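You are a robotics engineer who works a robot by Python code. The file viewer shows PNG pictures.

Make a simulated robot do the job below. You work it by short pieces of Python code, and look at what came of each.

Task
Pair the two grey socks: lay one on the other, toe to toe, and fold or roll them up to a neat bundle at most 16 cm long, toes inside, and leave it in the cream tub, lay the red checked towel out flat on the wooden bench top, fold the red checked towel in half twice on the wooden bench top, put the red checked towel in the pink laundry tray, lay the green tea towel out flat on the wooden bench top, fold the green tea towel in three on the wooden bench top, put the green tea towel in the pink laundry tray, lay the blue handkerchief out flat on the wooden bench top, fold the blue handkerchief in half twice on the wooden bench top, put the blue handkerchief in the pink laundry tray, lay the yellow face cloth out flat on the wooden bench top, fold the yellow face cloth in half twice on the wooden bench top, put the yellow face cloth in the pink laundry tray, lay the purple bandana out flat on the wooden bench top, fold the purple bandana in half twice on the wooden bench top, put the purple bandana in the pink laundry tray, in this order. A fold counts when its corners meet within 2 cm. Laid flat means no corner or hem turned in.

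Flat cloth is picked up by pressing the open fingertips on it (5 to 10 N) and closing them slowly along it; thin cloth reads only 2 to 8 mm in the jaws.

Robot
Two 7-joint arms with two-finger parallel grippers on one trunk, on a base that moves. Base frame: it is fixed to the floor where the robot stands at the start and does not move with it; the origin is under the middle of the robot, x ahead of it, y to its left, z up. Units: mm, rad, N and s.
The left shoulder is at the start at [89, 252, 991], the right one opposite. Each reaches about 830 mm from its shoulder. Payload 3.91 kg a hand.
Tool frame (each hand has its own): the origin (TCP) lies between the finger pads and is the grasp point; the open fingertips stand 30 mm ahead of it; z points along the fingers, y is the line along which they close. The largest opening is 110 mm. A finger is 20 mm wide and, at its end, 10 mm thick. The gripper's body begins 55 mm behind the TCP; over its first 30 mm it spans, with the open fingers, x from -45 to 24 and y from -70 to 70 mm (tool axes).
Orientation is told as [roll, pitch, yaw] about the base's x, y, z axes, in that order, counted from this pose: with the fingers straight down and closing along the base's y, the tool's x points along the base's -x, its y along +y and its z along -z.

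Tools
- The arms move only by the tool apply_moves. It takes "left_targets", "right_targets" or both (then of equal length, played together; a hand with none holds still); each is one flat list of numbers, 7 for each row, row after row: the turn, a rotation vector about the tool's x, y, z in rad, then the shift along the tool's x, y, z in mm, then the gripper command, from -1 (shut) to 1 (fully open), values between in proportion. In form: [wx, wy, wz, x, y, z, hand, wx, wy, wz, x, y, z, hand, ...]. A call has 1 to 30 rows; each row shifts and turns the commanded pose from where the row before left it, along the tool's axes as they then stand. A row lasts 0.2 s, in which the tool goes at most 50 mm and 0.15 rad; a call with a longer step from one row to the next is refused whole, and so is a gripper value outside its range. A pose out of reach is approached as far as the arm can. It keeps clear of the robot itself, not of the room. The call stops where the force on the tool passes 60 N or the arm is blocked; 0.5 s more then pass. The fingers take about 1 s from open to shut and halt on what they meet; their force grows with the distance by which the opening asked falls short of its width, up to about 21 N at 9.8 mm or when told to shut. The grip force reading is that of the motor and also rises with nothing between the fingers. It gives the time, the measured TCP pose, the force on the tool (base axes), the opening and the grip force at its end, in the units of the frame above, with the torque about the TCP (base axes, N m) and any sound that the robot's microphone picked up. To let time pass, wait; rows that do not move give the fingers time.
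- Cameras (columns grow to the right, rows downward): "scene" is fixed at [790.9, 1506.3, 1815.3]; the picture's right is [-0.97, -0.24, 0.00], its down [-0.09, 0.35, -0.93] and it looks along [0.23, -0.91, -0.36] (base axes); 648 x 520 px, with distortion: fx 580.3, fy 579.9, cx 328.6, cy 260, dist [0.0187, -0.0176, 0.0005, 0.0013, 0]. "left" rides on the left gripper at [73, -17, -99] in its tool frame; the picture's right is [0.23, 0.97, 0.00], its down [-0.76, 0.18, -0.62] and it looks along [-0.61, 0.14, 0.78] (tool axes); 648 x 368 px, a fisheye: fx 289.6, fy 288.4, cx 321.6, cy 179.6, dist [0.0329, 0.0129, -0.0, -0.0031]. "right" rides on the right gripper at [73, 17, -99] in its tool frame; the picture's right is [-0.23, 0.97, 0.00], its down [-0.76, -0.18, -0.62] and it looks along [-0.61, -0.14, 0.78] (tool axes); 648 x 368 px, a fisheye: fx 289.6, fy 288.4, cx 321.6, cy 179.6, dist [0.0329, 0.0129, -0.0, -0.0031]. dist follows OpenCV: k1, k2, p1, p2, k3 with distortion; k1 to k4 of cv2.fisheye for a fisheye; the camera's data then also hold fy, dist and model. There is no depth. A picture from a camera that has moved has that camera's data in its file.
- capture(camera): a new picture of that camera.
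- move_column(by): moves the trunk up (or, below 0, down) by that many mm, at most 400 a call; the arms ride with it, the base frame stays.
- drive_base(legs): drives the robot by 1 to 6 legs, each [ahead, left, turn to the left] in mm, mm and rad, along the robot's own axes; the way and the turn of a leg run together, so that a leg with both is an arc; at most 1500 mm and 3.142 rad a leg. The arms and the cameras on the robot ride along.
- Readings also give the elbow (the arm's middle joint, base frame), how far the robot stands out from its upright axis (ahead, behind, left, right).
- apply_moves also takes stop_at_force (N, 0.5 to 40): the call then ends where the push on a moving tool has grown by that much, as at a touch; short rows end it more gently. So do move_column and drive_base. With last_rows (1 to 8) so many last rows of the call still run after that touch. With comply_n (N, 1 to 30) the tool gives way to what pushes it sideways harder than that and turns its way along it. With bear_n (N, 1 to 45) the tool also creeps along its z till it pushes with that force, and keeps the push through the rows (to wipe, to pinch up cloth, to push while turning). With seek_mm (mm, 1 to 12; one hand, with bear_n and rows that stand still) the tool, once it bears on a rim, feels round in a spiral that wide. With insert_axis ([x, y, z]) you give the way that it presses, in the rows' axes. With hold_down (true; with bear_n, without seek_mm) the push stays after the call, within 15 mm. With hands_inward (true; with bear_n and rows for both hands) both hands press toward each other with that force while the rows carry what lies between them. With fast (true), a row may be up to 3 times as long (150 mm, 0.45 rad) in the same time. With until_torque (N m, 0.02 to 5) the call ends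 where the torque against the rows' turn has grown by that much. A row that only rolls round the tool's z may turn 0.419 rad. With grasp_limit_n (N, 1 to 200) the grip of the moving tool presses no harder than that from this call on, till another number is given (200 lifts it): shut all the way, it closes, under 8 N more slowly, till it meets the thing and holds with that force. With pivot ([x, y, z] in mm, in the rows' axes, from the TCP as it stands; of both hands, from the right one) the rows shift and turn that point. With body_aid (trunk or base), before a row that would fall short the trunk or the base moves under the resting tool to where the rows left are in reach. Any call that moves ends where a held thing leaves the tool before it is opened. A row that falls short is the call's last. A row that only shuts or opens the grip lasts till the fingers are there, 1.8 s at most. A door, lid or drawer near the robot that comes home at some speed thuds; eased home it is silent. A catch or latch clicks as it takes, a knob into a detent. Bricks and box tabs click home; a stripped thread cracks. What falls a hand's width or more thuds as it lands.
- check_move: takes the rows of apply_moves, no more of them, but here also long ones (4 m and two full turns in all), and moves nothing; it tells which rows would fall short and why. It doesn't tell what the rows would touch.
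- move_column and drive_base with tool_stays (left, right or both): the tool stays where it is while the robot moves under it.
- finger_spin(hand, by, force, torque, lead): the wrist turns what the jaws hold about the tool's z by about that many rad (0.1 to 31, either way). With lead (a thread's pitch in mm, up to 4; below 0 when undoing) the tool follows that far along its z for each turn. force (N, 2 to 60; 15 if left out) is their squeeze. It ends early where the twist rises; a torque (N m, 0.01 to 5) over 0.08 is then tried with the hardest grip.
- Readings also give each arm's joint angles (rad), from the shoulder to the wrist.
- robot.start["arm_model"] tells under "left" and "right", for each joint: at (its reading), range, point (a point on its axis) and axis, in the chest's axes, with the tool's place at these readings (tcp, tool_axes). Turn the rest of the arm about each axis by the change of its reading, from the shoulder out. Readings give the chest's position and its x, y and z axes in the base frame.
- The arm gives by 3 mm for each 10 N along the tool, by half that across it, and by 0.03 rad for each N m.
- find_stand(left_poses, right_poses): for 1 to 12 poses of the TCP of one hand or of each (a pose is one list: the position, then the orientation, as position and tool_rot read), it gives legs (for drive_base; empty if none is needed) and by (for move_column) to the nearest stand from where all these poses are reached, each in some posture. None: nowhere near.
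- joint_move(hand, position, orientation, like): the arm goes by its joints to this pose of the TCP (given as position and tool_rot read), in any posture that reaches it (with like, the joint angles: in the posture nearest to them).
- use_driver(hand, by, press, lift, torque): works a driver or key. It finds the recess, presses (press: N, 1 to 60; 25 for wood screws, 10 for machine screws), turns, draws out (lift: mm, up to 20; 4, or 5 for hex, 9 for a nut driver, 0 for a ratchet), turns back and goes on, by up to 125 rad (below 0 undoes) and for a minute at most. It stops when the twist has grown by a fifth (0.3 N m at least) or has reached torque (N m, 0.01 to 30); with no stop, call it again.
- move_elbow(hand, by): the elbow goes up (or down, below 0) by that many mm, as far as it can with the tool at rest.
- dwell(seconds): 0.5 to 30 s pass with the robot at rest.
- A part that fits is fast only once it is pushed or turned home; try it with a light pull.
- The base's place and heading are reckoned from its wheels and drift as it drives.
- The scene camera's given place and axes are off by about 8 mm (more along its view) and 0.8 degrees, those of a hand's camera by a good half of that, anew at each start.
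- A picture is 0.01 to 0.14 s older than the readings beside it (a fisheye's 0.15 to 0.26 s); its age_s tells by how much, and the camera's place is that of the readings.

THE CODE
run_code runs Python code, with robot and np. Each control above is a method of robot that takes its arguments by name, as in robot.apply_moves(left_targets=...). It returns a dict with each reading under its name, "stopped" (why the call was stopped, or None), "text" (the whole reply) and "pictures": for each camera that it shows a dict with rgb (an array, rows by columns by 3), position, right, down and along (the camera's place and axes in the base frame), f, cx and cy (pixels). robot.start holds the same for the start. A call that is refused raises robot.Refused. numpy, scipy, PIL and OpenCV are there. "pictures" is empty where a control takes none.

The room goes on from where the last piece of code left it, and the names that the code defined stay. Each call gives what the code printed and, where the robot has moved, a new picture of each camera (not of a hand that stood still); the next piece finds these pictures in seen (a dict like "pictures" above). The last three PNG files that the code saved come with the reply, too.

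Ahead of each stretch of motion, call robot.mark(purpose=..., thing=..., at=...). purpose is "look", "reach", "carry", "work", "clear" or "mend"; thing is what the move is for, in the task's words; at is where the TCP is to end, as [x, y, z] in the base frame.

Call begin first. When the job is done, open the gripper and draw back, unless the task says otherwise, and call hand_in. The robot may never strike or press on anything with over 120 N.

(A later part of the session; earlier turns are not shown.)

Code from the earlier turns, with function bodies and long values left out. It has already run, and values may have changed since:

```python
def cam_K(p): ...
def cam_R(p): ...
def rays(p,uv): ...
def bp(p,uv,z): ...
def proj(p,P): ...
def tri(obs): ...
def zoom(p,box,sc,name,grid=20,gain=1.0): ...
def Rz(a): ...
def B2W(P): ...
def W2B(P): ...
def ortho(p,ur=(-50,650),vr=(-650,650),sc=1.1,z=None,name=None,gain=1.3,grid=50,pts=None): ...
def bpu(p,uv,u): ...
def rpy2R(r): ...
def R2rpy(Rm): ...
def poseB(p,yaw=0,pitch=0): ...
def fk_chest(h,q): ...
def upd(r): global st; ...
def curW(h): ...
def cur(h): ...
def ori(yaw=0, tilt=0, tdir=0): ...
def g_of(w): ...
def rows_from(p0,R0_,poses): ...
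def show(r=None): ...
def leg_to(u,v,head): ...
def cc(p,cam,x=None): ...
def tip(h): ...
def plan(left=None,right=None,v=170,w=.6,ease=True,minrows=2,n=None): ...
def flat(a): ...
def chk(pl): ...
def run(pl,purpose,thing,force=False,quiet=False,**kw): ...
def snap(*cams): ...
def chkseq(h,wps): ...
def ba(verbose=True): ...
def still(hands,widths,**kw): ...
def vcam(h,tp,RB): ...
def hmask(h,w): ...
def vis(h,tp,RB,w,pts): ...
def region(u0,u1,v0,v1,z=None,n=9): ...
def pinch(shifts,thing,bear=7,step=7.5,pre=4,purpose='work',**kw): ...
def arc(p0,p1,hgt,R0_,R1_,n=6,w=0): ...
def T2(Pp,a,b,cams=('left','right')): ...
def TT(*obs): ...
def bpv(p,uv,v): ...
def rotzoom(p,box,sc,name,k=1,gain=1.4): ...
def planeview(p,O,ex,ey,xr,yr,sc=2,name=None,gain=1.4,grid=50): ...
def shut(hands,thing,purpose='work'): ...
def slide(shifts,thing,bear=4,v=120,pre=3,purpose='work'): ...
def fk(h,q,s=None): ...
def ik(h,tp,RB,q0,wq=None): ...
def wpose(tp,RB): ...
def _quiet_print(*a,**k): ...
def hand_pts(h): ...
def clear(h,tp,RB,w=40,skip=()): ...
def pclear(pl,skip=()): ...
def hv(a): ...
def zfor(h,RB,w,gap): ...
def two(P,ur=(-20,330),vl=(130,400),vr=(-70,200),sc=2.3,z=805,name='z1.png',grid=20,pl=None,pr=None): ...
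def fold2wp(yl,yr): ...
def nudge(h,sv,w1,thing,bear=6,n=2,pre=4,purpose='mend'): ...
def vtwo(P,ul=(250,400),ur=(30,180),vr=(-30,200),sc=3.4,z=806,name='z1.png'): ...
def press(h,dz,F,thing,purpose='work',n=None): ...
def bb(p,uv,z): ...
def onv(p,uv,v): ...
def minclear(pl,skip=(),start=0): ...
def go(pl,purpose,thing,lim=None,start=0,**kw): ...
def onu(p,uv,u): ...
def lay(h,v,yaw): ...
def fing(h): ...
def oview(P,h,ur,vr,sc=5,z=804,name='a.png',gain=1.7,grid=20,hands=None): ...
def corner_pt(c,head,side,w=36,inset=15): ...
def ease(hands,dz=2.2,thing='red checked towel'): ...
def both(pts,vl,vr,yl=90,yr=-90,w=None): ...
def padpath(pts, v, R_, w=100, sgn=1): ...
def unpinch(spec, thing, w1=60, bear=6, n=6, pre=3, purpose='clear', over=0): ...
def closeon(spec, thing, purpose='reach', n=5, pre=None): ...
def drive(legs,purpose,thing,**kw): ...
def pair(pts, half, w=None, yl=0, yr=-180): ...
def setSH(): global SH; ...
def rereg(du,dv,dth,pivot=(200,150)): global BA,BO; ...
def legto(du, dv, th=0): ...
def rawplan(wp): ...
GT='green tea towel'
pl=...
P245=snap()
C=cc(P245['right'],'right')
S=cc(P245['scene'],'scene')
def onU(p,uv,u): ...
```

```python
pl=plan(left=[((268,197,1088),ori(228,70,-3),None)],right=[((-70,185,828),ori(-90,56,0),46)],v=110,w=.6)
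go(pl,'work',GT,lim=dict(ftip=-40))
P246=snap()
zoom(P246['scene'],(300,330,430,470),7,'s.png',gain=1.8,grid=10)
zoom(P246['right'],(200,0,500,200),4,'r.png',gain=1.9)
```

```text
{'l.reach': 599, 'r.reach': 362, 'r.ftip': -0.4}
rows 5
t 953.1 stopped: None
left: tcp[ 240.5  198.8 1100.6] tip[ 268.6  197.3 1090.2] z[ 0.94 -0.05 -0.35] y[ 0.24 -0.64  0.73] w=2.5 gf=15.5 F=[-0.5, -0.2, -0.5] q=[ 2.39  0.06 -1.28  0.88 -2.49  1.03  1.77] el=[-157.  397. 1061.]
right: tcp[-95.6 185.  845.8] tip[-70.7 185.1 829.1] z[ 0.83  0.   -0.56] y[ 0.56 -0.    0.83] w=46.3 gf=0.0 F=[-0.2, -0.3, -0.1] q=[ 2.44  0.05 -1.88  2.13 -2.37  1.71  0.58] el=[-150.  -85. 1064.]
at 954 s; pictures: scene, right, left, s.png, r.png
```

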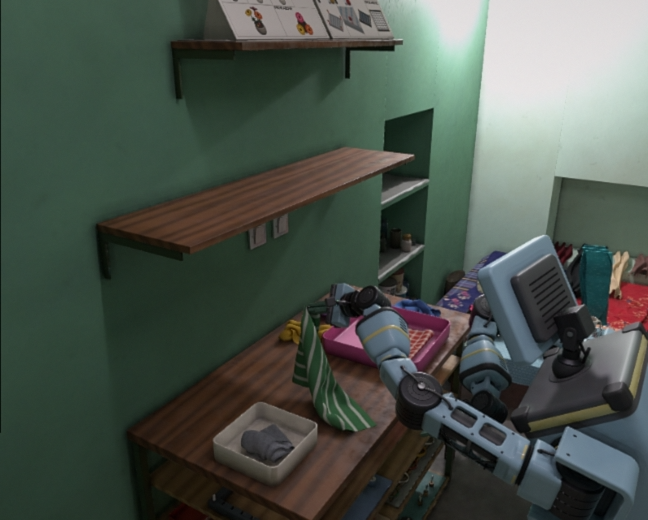

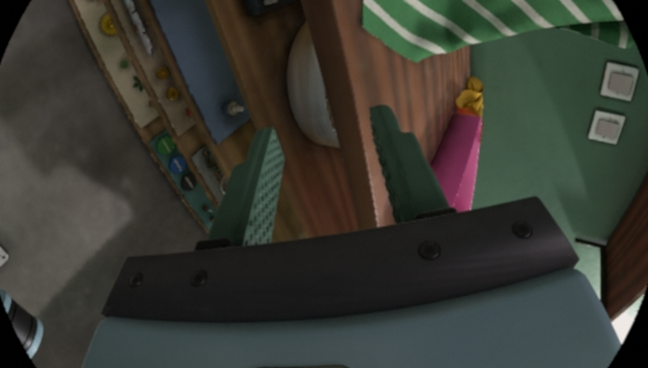

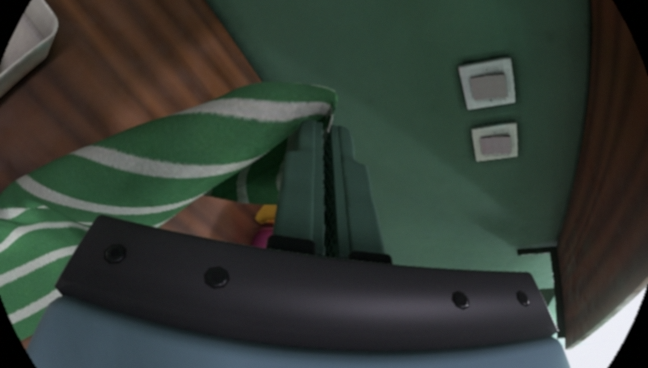

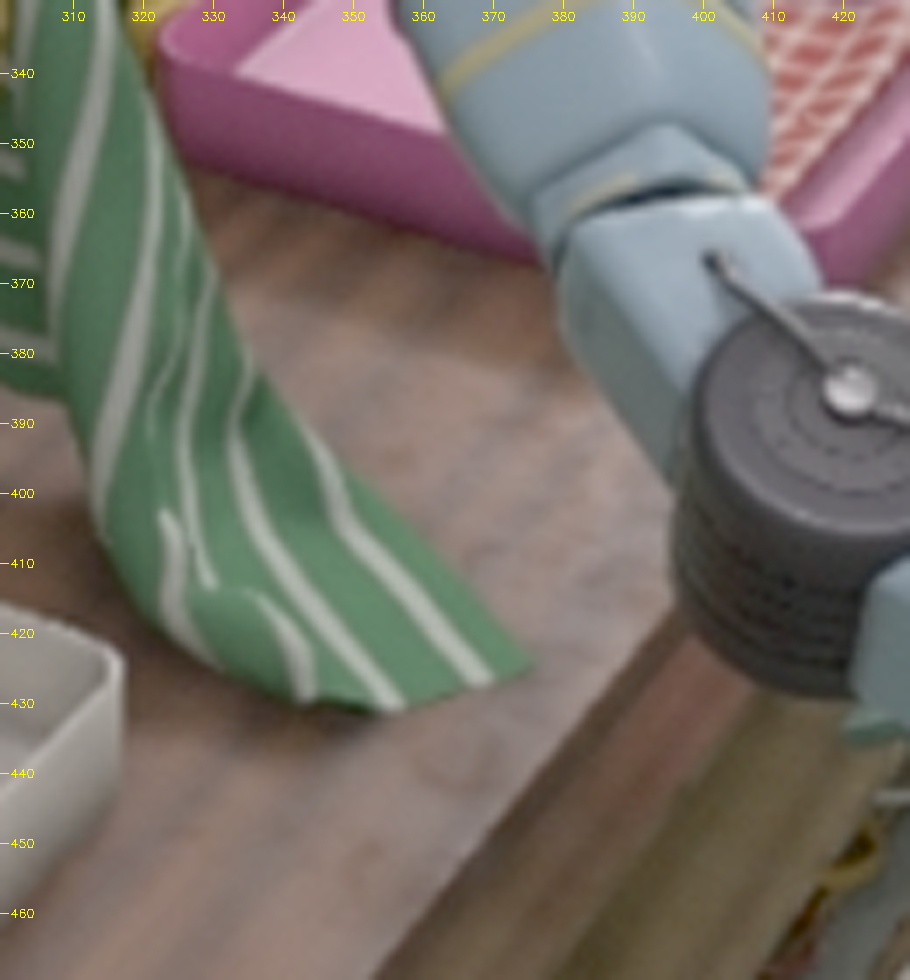

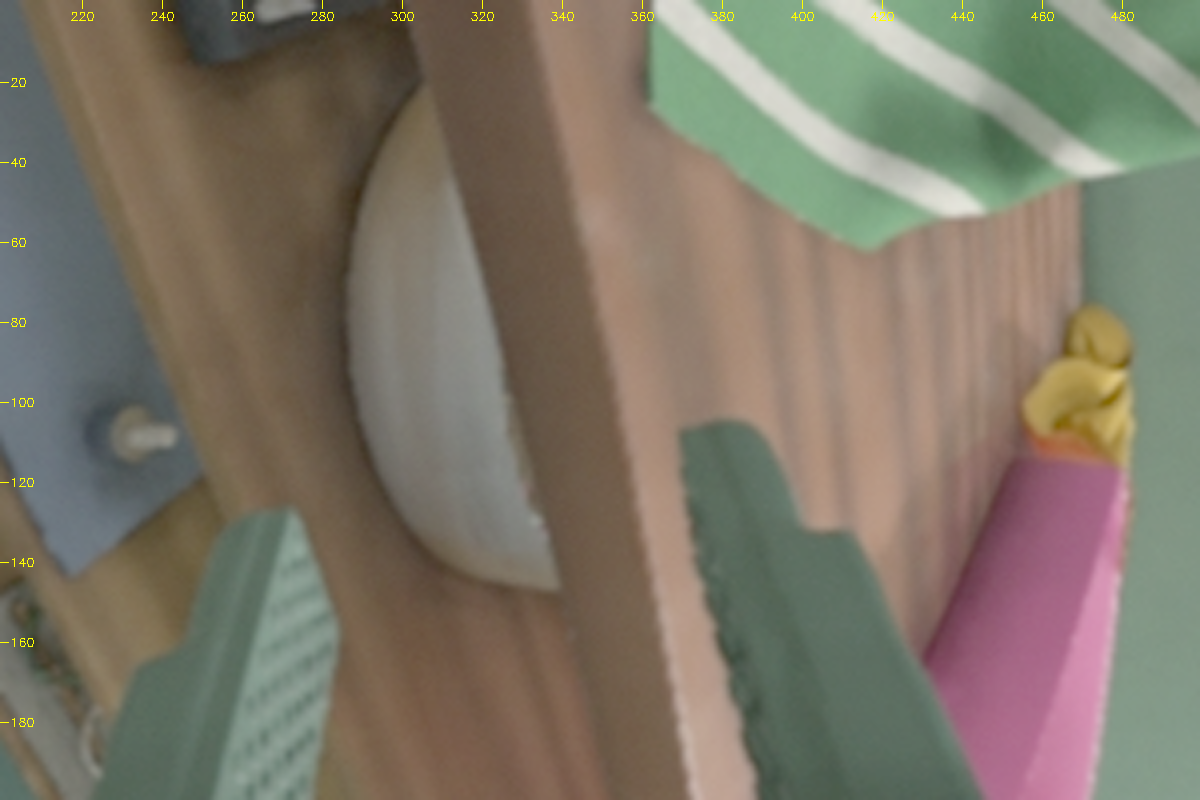

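```python
C=cc(P246['right'],'right');print('D',bb(C,(362,26),802),bb(C,(416,61),802),bb(C,(362,0),802),'edge',bb(C,(333,5),801),bb(C,(368,180),801))
D=bb(C,(362,26),802)
pl=plan(left=[((240,200,1060),ori(228,66,-3),None),((215,202,1030),ori(228,62,-3),None),((210,202,1022),ori(228,62,-3),None)],right=[((-20,205,850),ori(-90,50,0),20),((D[0]+30,D[1]-2,832),ori(-90,45,0),0),((D[0]+46,D[1]-2,812),ori(-90,45,0),0)],v=130,w=.6)
go(pl,'reach',GT,lim=dict(ftip=-40))
P247=snap()
oview(P247,'right',(-20,180),(120,320),sc=4.5,z=802,name='a.png')
```

```text
D [ 39. 215. 802.] [158. 146. 802.] [ 48. 234. 802.] edge [  7. 238. 801.] [  6.  83. 801.]
{'l.reach': 597, 'r.reach': 510, 'r.bench': 41, 'r.ftip': 3.9}
rows 9
t 955.9 stopped: None
left: tcp[ 183.8  203.  1033.1] tip[ 210.4  201.6 1019.2] z[ 0.89 -0.05 -0.46] y[ 0.33 -0.65  0.69] w=2.5 gf=15.3 F=[0.4, 0.2, 0.0] q=[ 2.28  0.22 -1.31  1.28 -2.48  1.24  1.91] el=[-157.  454. 1032.]
right: tcp[ 64.7 213.1 833.9] tip[ 85.9 213.  812.7] z[ 0.71 -0.   -0.71] y[0.71 0.   0.71] w=0.0 gf=16.5 F=[-0.2, 0.7, -0.3] q=[ 2.33  0.04 -1.83  1.47 -2.22  1.3   0.06] el=[-148.  -78. 1034.]
at 956 s; pictures: scene, right, left, a.png
```

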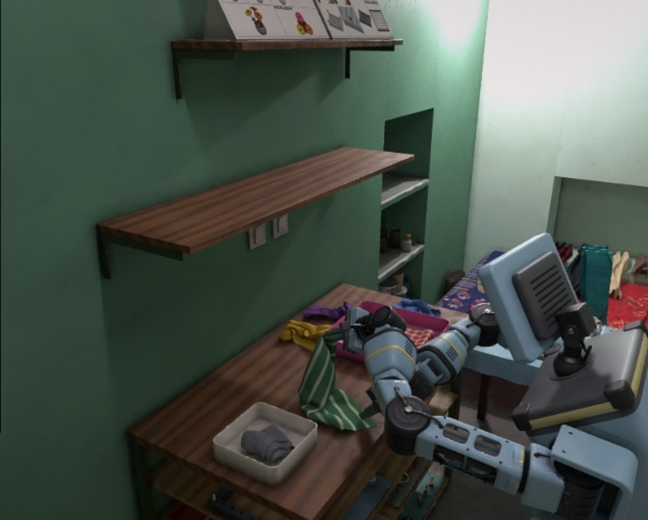

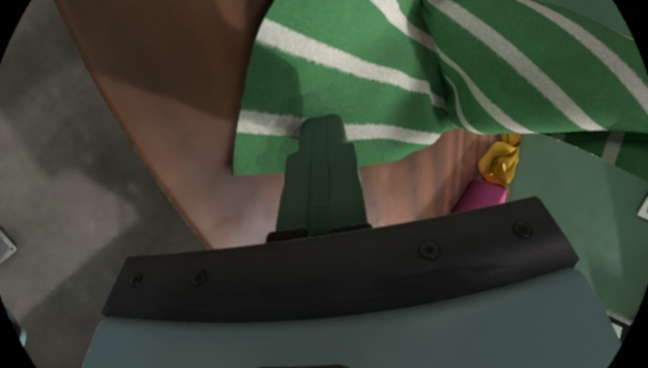

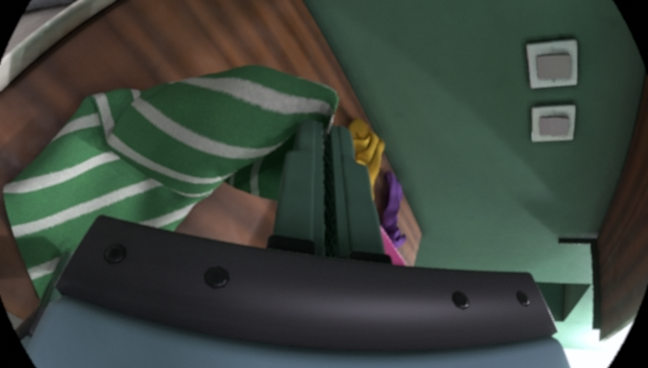

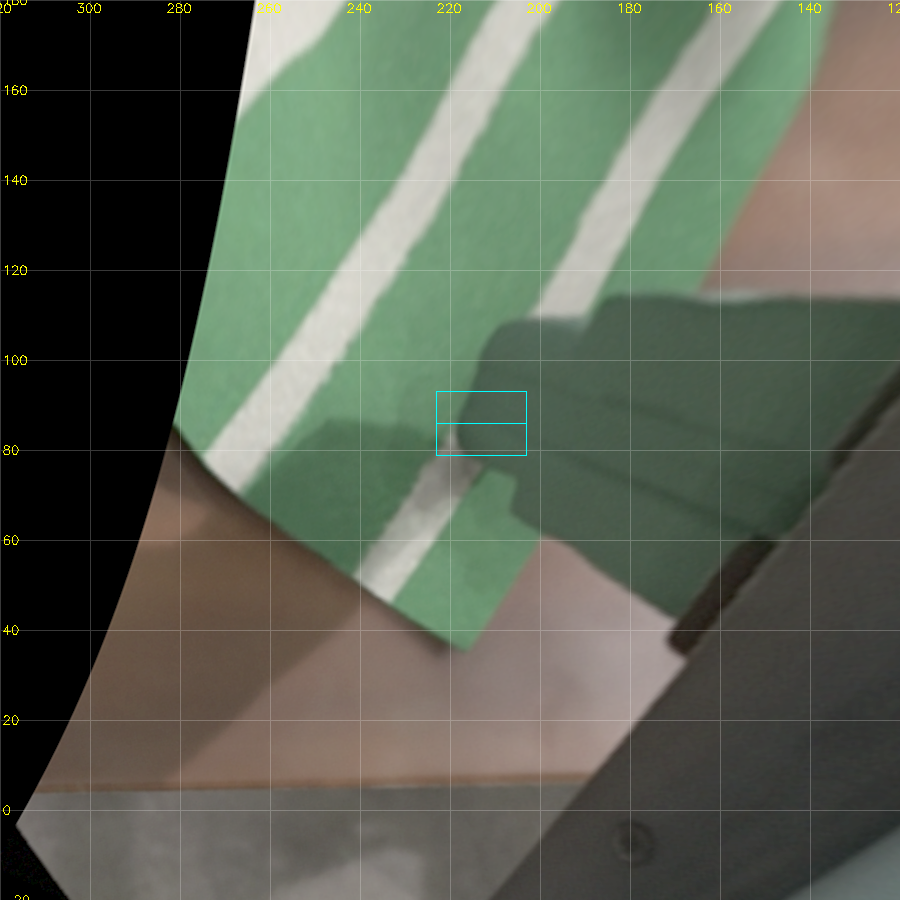

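```python
slide({'right':(-63,0,0)},GT,bear=3,v=90,pre=6)
t=tip('right')
pl=plan(right=[((t[0]-6,214,832),ori(-90,48,0),12),((-35,214,832),ori(-90,56,0),40),((-55,214,812),ori(-90,62,0),44)],v=130,w=.6)
go(pl,'reach',GT,lim=dict(ftip=-40))
P248=snap('right')
zoom(P248['right'],(240,40,440,200),6,'r.png',gain=1.7,grid=10)
```

```text
t 959.1 stopped: None
left: tcp[ 181.2  203.6 1034.5] tip[ 207.8  202.2 1020.7] z[ 0.89 -0.05 -0.46] y[ 0.32 -0.65  0.69] w=2.5 gf=15.5 F=[0.4, -0.4, 0.3] q=[ 2.28  0.22 -1.31  1.28 -2.48  1.24  1.91] el=[-157.  454. 1032.]
right: tcp[ 22.  213.  827.2] tip[ 43.9 213.  806.7] z[ 0.73 -0.   -0.68] y[ 0.68 -0.    0.73] w=0.0 gf=16.1 F=[7.3, -1.5, 25.2] q=[ 2.33  0.05 -1.84  1.64 -2.29  1.39  0.2 ] el=[-148.  -83. 1036.]
{'r.reach': 474, 'r.ftip': -17.3}
rows 7
t 961.1 stopped: None
left: tcp[ 183.5  202.  1033. ] tip[ 210.1  200.6 1019.2] z[ 0.89 -0.05 -0.46] y[ 0.32 -0.65  0.69] w=2.5 gf=15.5 F=[0.7, -0.5, -0.9] q=[ 2.28  0.22 -1.31  1.28 -2.48  1.24  1.91] el=[-157.  454. 1032.]
right: tcp[-84.3 213.4 817.8] tip[-58.2 213.4 802.9] z[ 0.87  0.   -0.5 ] y[0.5  0.01 0.87] w=43.2 gf=0.2 F=[0.0, -0.1, 0.1] q=[ 2.37 -0.06 -1.97  2.   -2.48  1.71  0.62] el=[-152.  -48. 1043.]
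at 961 s; pictures: scene, right, r.png
```

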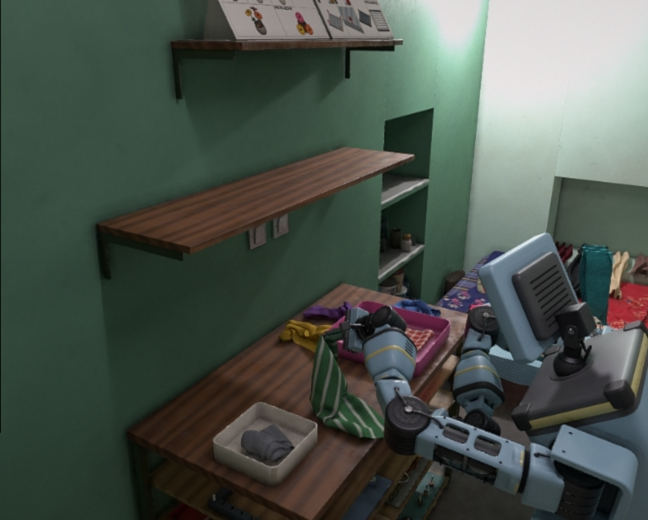

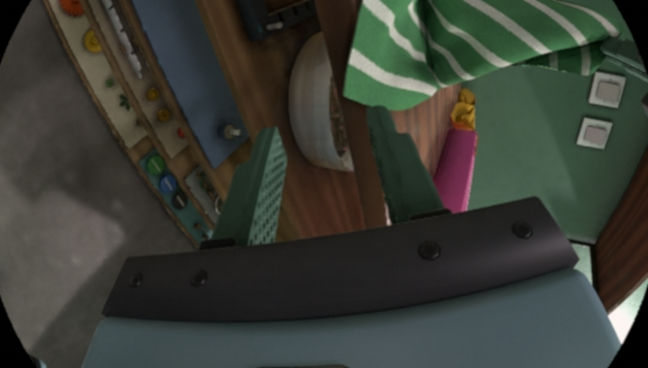

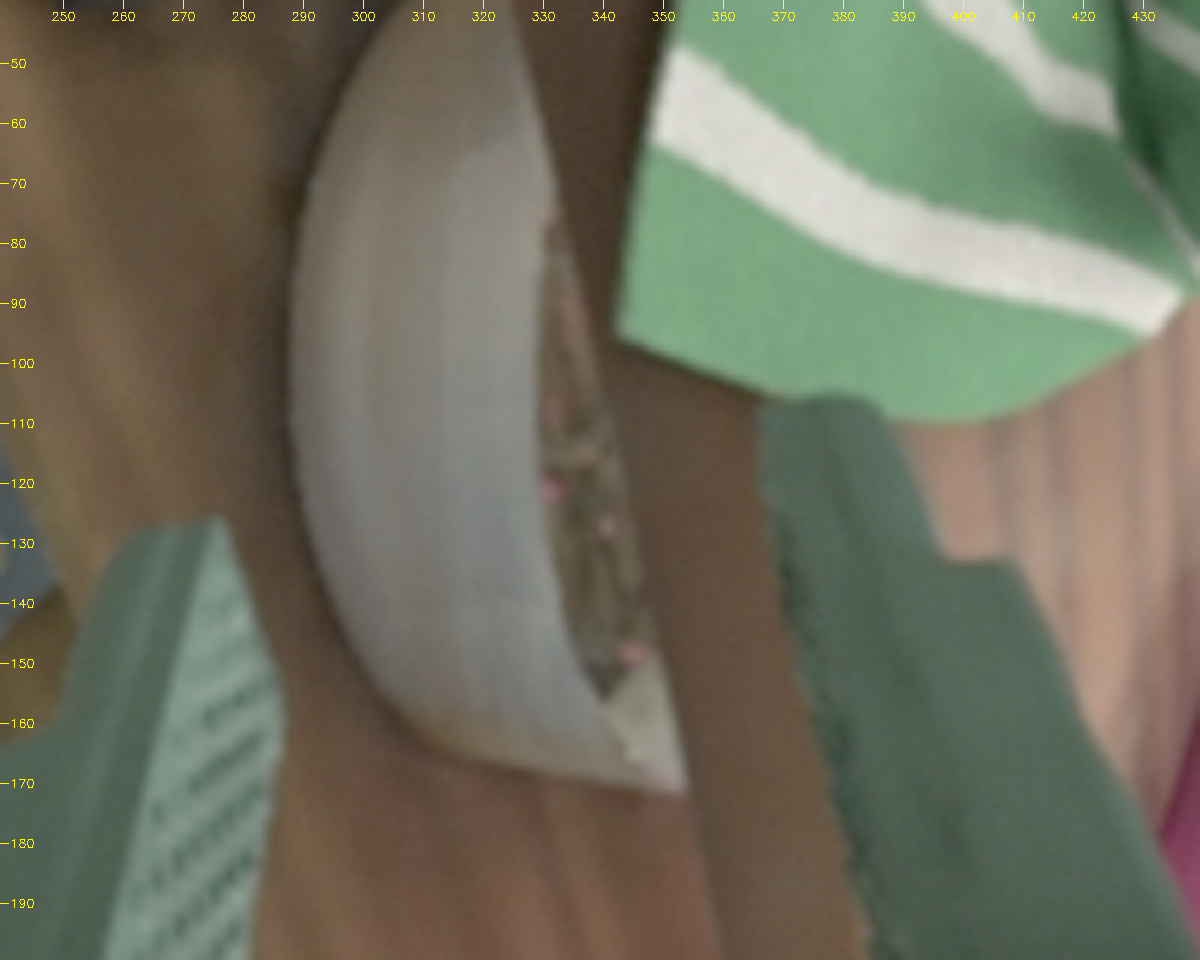

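```python
C=cc(P248['right'],'right')
for v in (208,216,224): print(v,onv(C,(342,96),v),onv(C,(349,55),v+20))
print(bb(C,(384,200),801),bb(C,(395,110),802))
```

```text
208 [ -2. 208. 784.] [ 29. 228. 779.]
216 [-18. 216. 794.] [  3. 236. 793.]
224 [-35. 224. 804.] [-24. 244. 807.]
[  6. 105. 801.] [ 51. 171. 802.]
at 961 s; pictures: none, as the robot has not moved
```

```python
pl=plan(right=[((-22,218,802),ori(-90,62,0),44),((0.5,218,798),ori(-90,63,0),42)],v=100)
go(pl,'reach',GT,lim=dict(ftip=-40),quiet=True)
closeon({'right':(1,0,3)},GT,n=4)
P249=snap('right')
zoom(P249['right'],(240,40,440,200),6,'r.png',gain=1.7,grid=10)
```

```text
{'r.reach': 432, 'r.ftip': -30.6}
t 965.4 stopped: None
left: tcp[ 183.2  202.  1033.4] tip[ 209.8  200.5 1019.6] z[ 0.89 -0.05 -0.46] y[ 0.32 -0.65  0.69] w=2.5 gf=15.0 F=[-0.4, 0.7, 0.3] q=[ 2.28  0.22 -1.31  1.28 -2.48  1.24  1.91] el=[-157.  454. 1032.]
right: tcp[-24.9 217.3 816. ] tip[  1.9 217.3 802.6] z[ 0.89  0.   -0.45] y[ 0.45 -0.    0.89] w=2.4 gf=21.5 F=[1.9, -0.4, 4.5] q=[ 2.36 -0.04 -2.01  1.84 -2.56  1.58  0.55] el=[-150.  -51. 1040.]
at 965 s; pictures: scene, right, r.png
```

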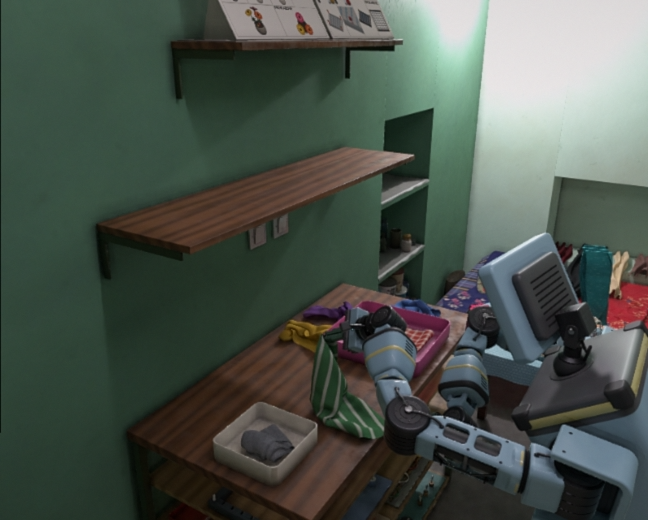

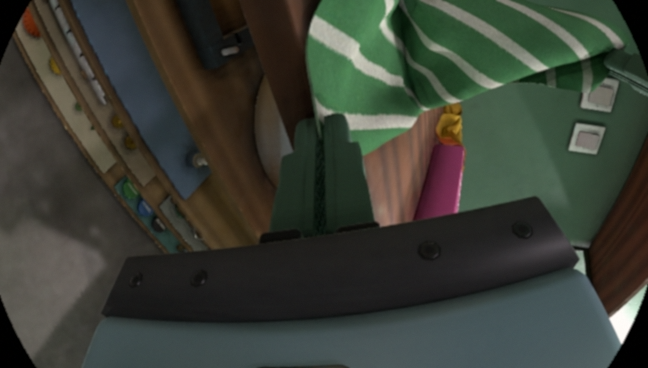

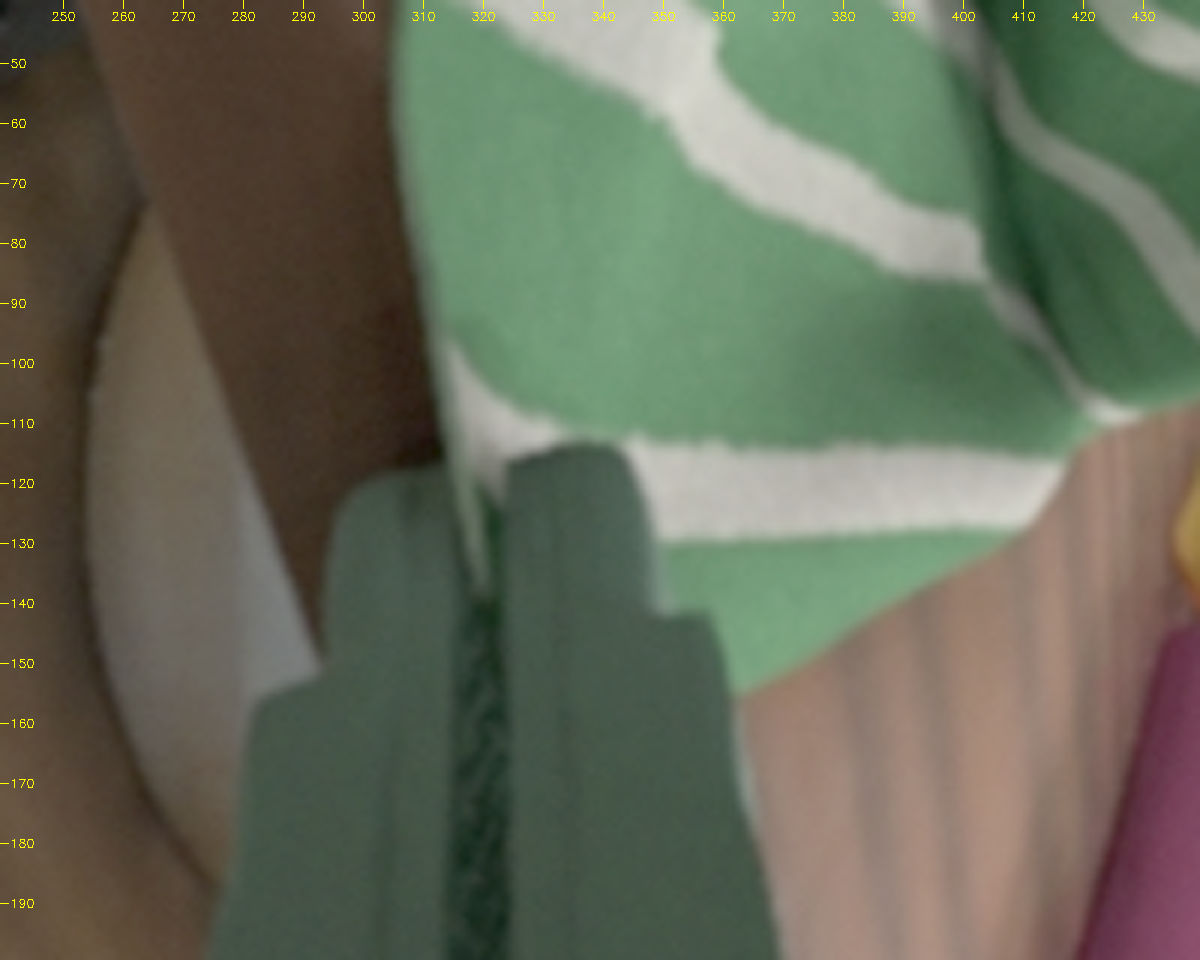

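```python
pl=plan(left=[((190,250,1050),ori(226,58,-12),None),((95,370,1080),ori(220,50,-38),None),((-10,432,1060),ori(212,45,-60),None)],
        right=[((-12,190,860),ori(-80,58,10),None),((-35,90,980),ori(-55,50,35),None),((-30,22,1050),ori(-30,45,60),None)],v=170,w=.6)
print(np.linalg.norm(pl['path']['left'][0]-pl['path']['right'][0],axis=1).round())
go(pl,'work',GT,lim=dict(ftip=-40))
P250=snap()
zoom(P250['scene'],(320,290,520,500),5,'s.png',gain=1.8,grid=10)
```

```text
[298. 291. 283. 279. 285. 299. 317. 336. 359. 383. 403. 411.]
{'l.reach': 542, 'r.reach': 424, 'r.ftip': 1.1}
rows 12
t 968.3 stopped: None
left: tcp[ -19.2  452.3 1084.3] tip[  -8.7  434.  1063. ] z[ 0.35 -0.61 -0.71] y[ 0.39 -0.6   0.7 ] w=2.5 gf=15.2 F=[-0.6, -0.9, -0.6] q=[ 2.17  0.98 -0.77  1.61 -1.26  1.61  1.31] el=[-282.  670. 1007.]
right: tcp[ -37.8    5.3 1071.8] tip[ -27.5   23.7 1050.5] z[ 0.34  0.61 -0.71] y[0.36 0.61 0.7 ] w=2.2 gf=20.9 F=[-0.1, -0.1, -0.6] q=[ 2.6   0.91 -1.4   1.86 -1.18  1.17 -1.56] el=[-264. -340. 1082.]
at 969 s; pictures: scene, right, left, s.png
```

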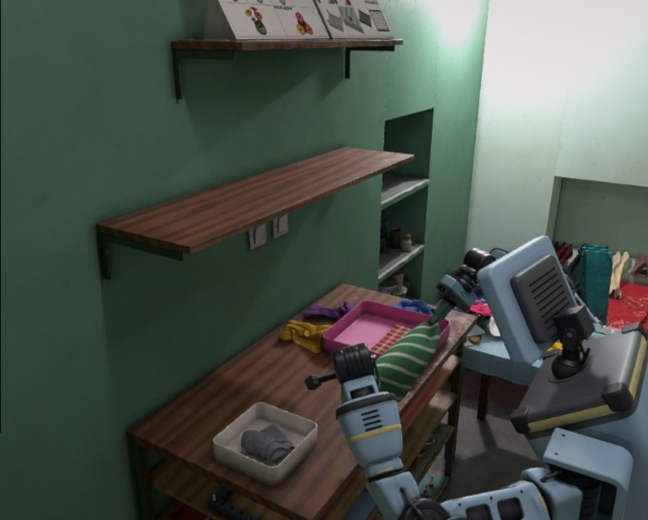

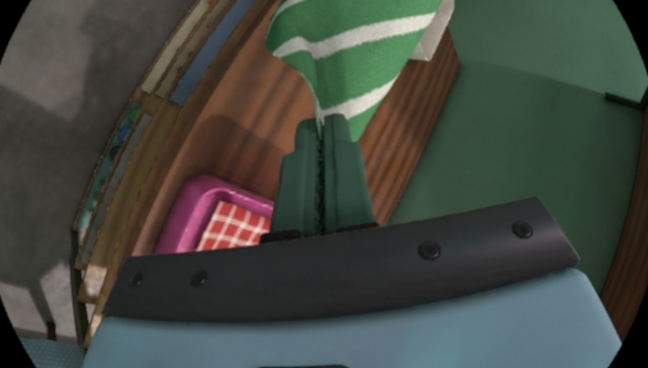

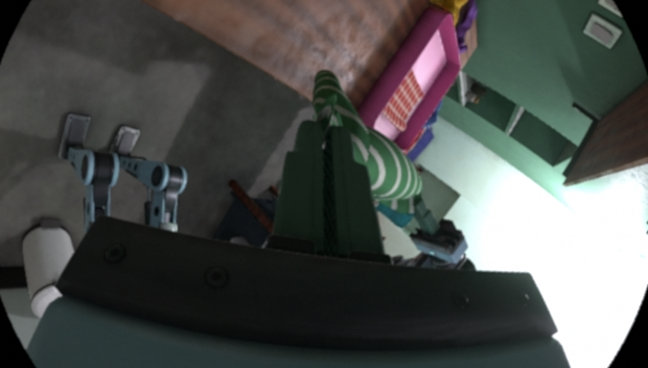

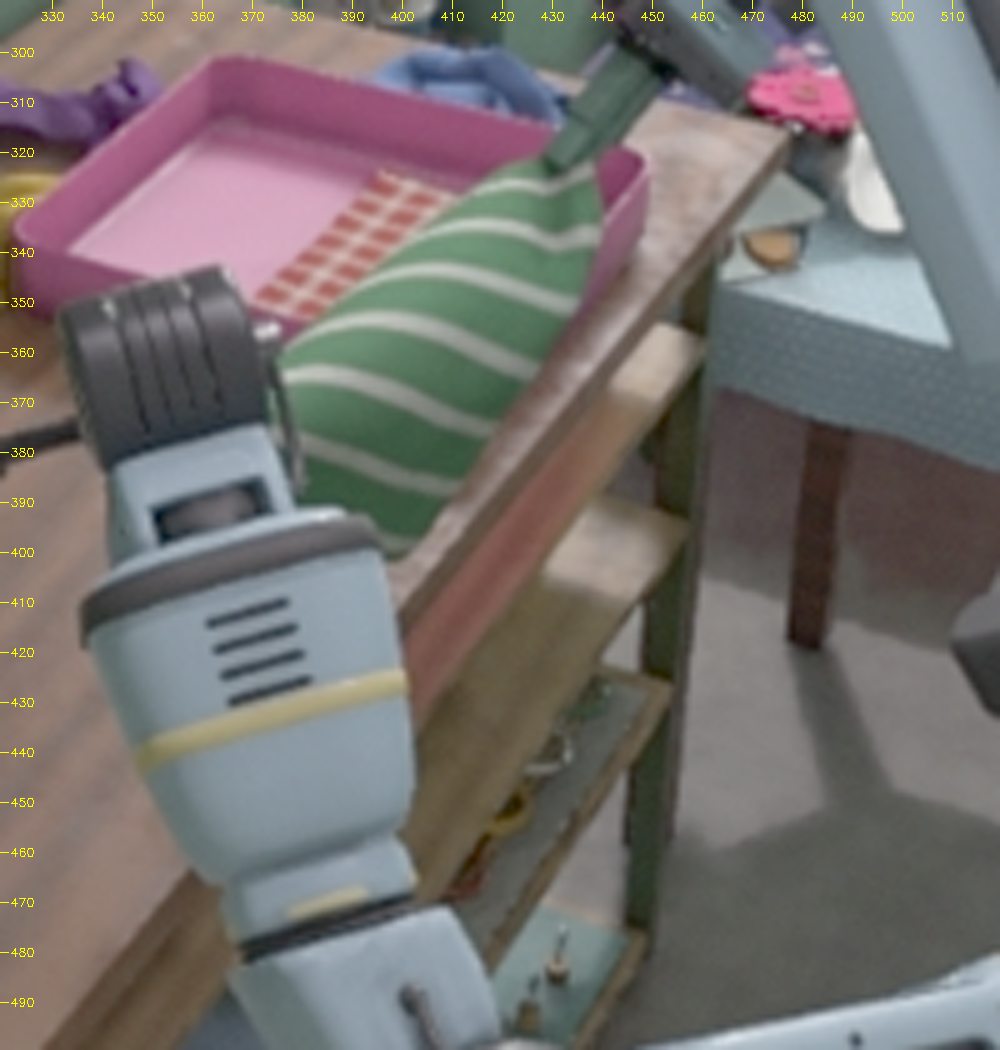

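```python
pl=plan(left=[((-30,440,985),ori(212,45,-60),None),((35,438,915),ori(212,42,-55),None),((80,432,885),ori(212,42,-50),None),((100,425,875),ori(212,42,-50),None)],
        right=[((-45,20,975),ori(-32,45,58),None),((40,22,895),ori(-38,45,50),None),((140,24,852),ori(-45,46,42),None),((215,26,835),ori(-50,47,36),None)],v=160,w=.6)
print(np.linalg.norm(pl['path']['left'][0]-pl['path']['right'][0],axis=1).round())
go(pl,'work',GT)
P251=snap()
zoom(P251['scene'],(290,330,450,500),6,'s.png',gain=1.8,grid=10)
ortho(cc(P251['right'],'right'),(-150,350),(-50,500),1.8,z=802,name='a.png',gain=1.6)
ortho(cc(P251['left'],'left'),(-150,350),(-50,500),1.8,z=802,name='b.png',gain=1.7)
```

```text
[412. 416. 420. 420. 419. 418. 417. 416. 414. 414. 414. 415. 416. 417.]
{'l.reach': 503, 'l.tub': 23, 'r.bench': 40, 'r.trayN': 8, 'r.reach': 559, 'r.ftip': 26.2, 'r.trayL': -3}
Traceback (most recent call last):
  File "code389", line 4, in <module>
    go(pl,'work',GT)
    ~~^^^^^^^^^^^^^^
  File "code257", line 14, in go
    if bad: raise RuntimeError(f'too close {bad}')
            ^^^^^^^^^^^^^^^^^^^^^^^^^^^^^^^^^^^^^^
RuntimeError: too close [(('right', 'trayL'), -3)]
at 969 s; pictures: none, as the robot has not moved
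```

```python
pl=plan(left=[((-30,445,985),ori(212,45,-60),None),((35,460,915),ori(212,42,-55),None),((75,462,888),ori(212,42,-50),None),((95,458,878),ori(212,42,-50),None)],
        right=[((-45,26,975),ori(-34,45,56),None),((40,44,898),ori(-44,44,44),None),((140,54,858),ori(-54,43,32),None),((215,60,838),ori(-62,42,24),None)],v=160,w=.6)
print(np.linalg.norm(pl['path']['left'][0]-pl['path']['right'][0],axis=1).round())
go(pl,'work',GT)
P251=snap()
zoom(P251['scene'],(290,330,450,500),6,'s.png',gain=1.8,grid=10)
ortho(cc(P251['right'],'right'),(-150,350),(-50,500),1.8,z=802,name='a.png',gain=1.6)
ortho(cc(P251['left'],'left'),(-150,350),(-50,500),1.8,z=802,name='b.png',gain=1.7)
```

```text
[412. 415. 418. 420. 421. 419. 417. 415. 414. 414. 415. 416. 417. 418.]
{'l.reach': 508, 'l.tub': 28, 'r.bench': 52, 'r.trayN': 25, 'r.reach': 563, 'r.ftip': 29.9, 'r.trayL': 10}
rows 14
t 972.4 stopped: None
left: tcp[ 80.7 471.6 900.4] tip[ 93.5 456.2 878.1] z[ 0.43 -0.51 -0.74] y[ 0.36 -0.66  0.66] w=2.5 gf=15.7 F=[0.1, -0.4, 0.2] q=[ 1.87  0.94 -0.91  1.48 -1.5   1.27  0.99] el=[-276.  662.  942.]
right: tcp[196.3  48.5 857.9] tip[214.7  56.6 835.6] z[ 0.61  0.27 -0.74] y[0.65 0.37 0.67] w=2.2 gf=21.0 F=[-0.3, 0.7, 0.5] q=[ 2.28  0.4  -1.69  1.18 -1.8   0.85 -1.14] el=[-157. -195. 1012.]
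at 973 s; pictures: scene, right, left, s.png, a.png, b.png
```

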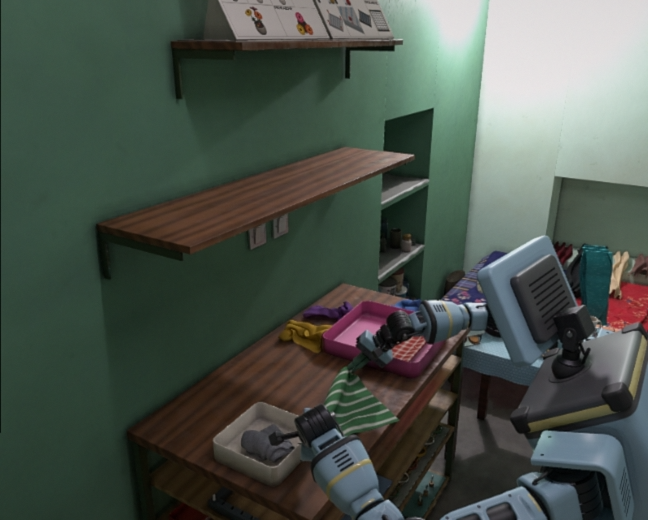

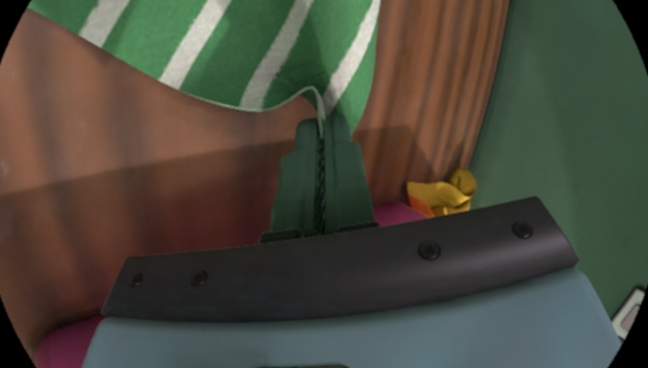

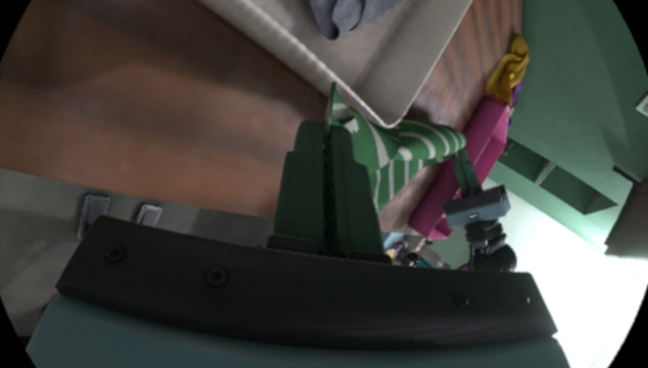

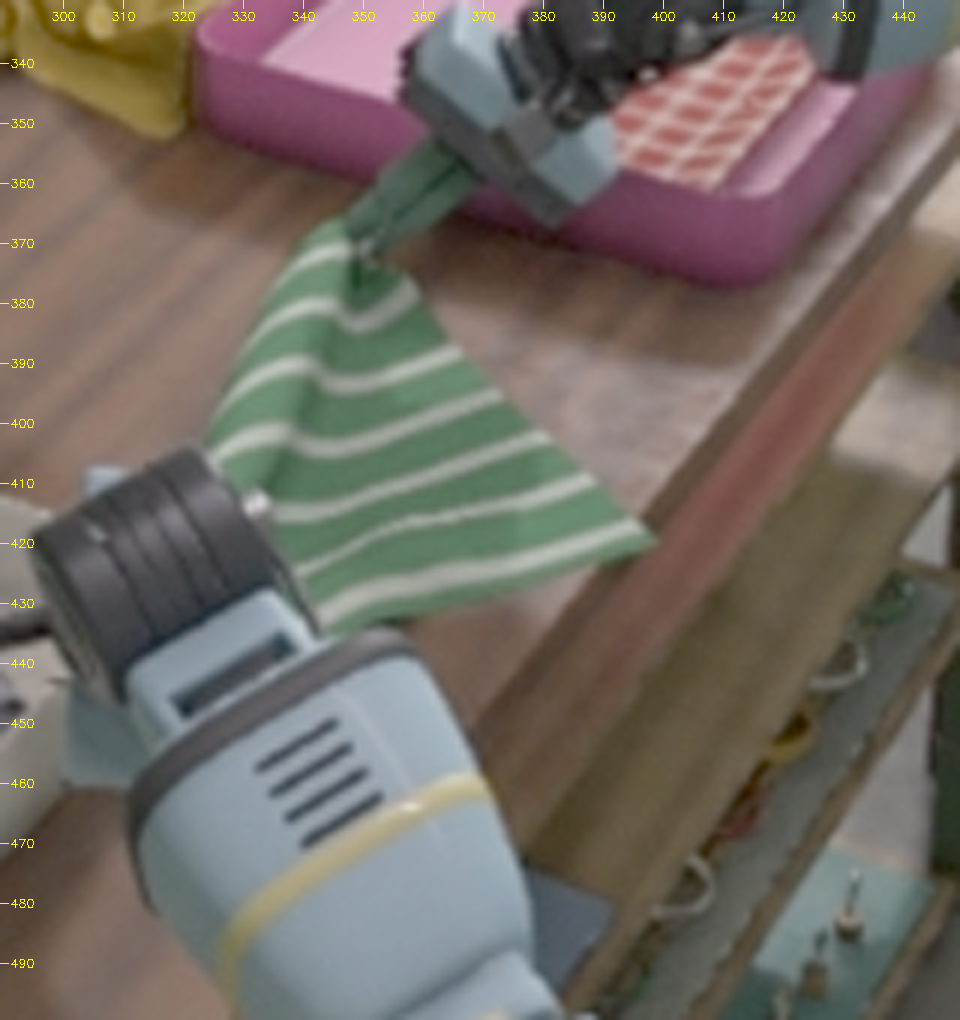

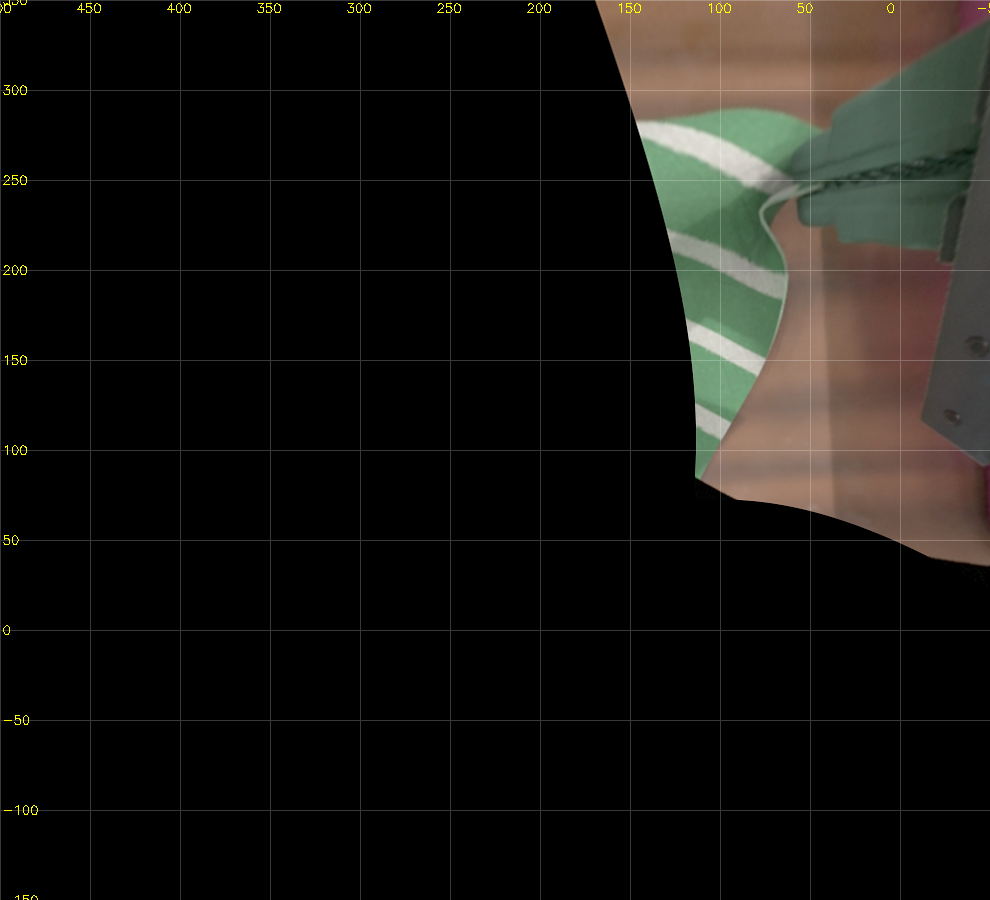

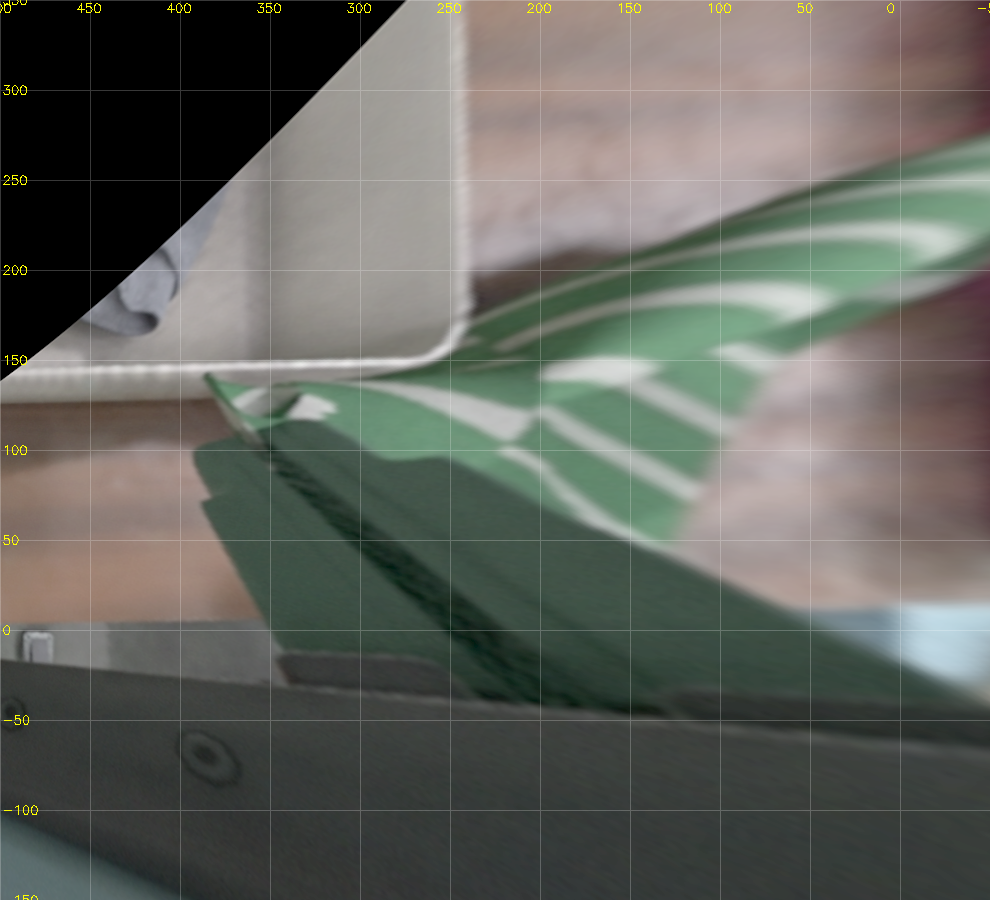

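```python
S=cc(P251['scene'],'scene');print(bb(S,(399-3,419.5+4),798),bb(S,(387-3,424+4),801),bb(S,(397-3,412+4),801))
pl=plan(left=[((80,447,845),ori(208,38,-50),0),((78,445,838),None,30),((55,455,875),ori(190,38,-42),40),((-30,340,880),ori(135,46,-15),44),((-62,215,850),ori(98,54,0),44),((-58,172,816),ori(90,60,0),44)],v=170,w=.75)
go(pl,'reach',GT,lim=dict(ftip=-40))
P252=snap()
zoom(P252['left'],(200,20,420,200),5,'a.png',gain=1.8,grid=10)
zoom(P252['scene'],(290,330,450,500),6,'s.png',gain=1.8,grid=10)
```

```text
[  1. 162. 798.] [ 20. 201. 801.] [ 18. 138. 801.]
{'l.reach': 502, 'l.ftip': -12.7, 'l.tub': 30}
rows 22
t 977.4 stopped: None
left: tcp[-84.  171.3 830.3] tip[-58.  171.3 815.2] z[ 0.86 -0.   -0.5 ] y[-0.5  -0.01 -0.86] w=43.2 gf=0.0 F=[-0.1, -0.1, -0.5] q=[ 2.39  0.19 -1.94  2.23 -2.55  1.73  0.55] el=[-155.  445. 1041.]
right: tcp[196.5  49.  859.1] tip[214.9  57.  836.8] z[ 0.61  0.27 -0.74] y[0.65 0.37 0.67] w=2.2 gf=21.0 F=[0.0, 0.5, -0.7] q=[ 2.29  0.4  -1.69  1.18 -1.8   0.85 -1.14] el=[-158. -199. 1012.]
at 977 s; pictures: scene, left, a.png, s.png
```

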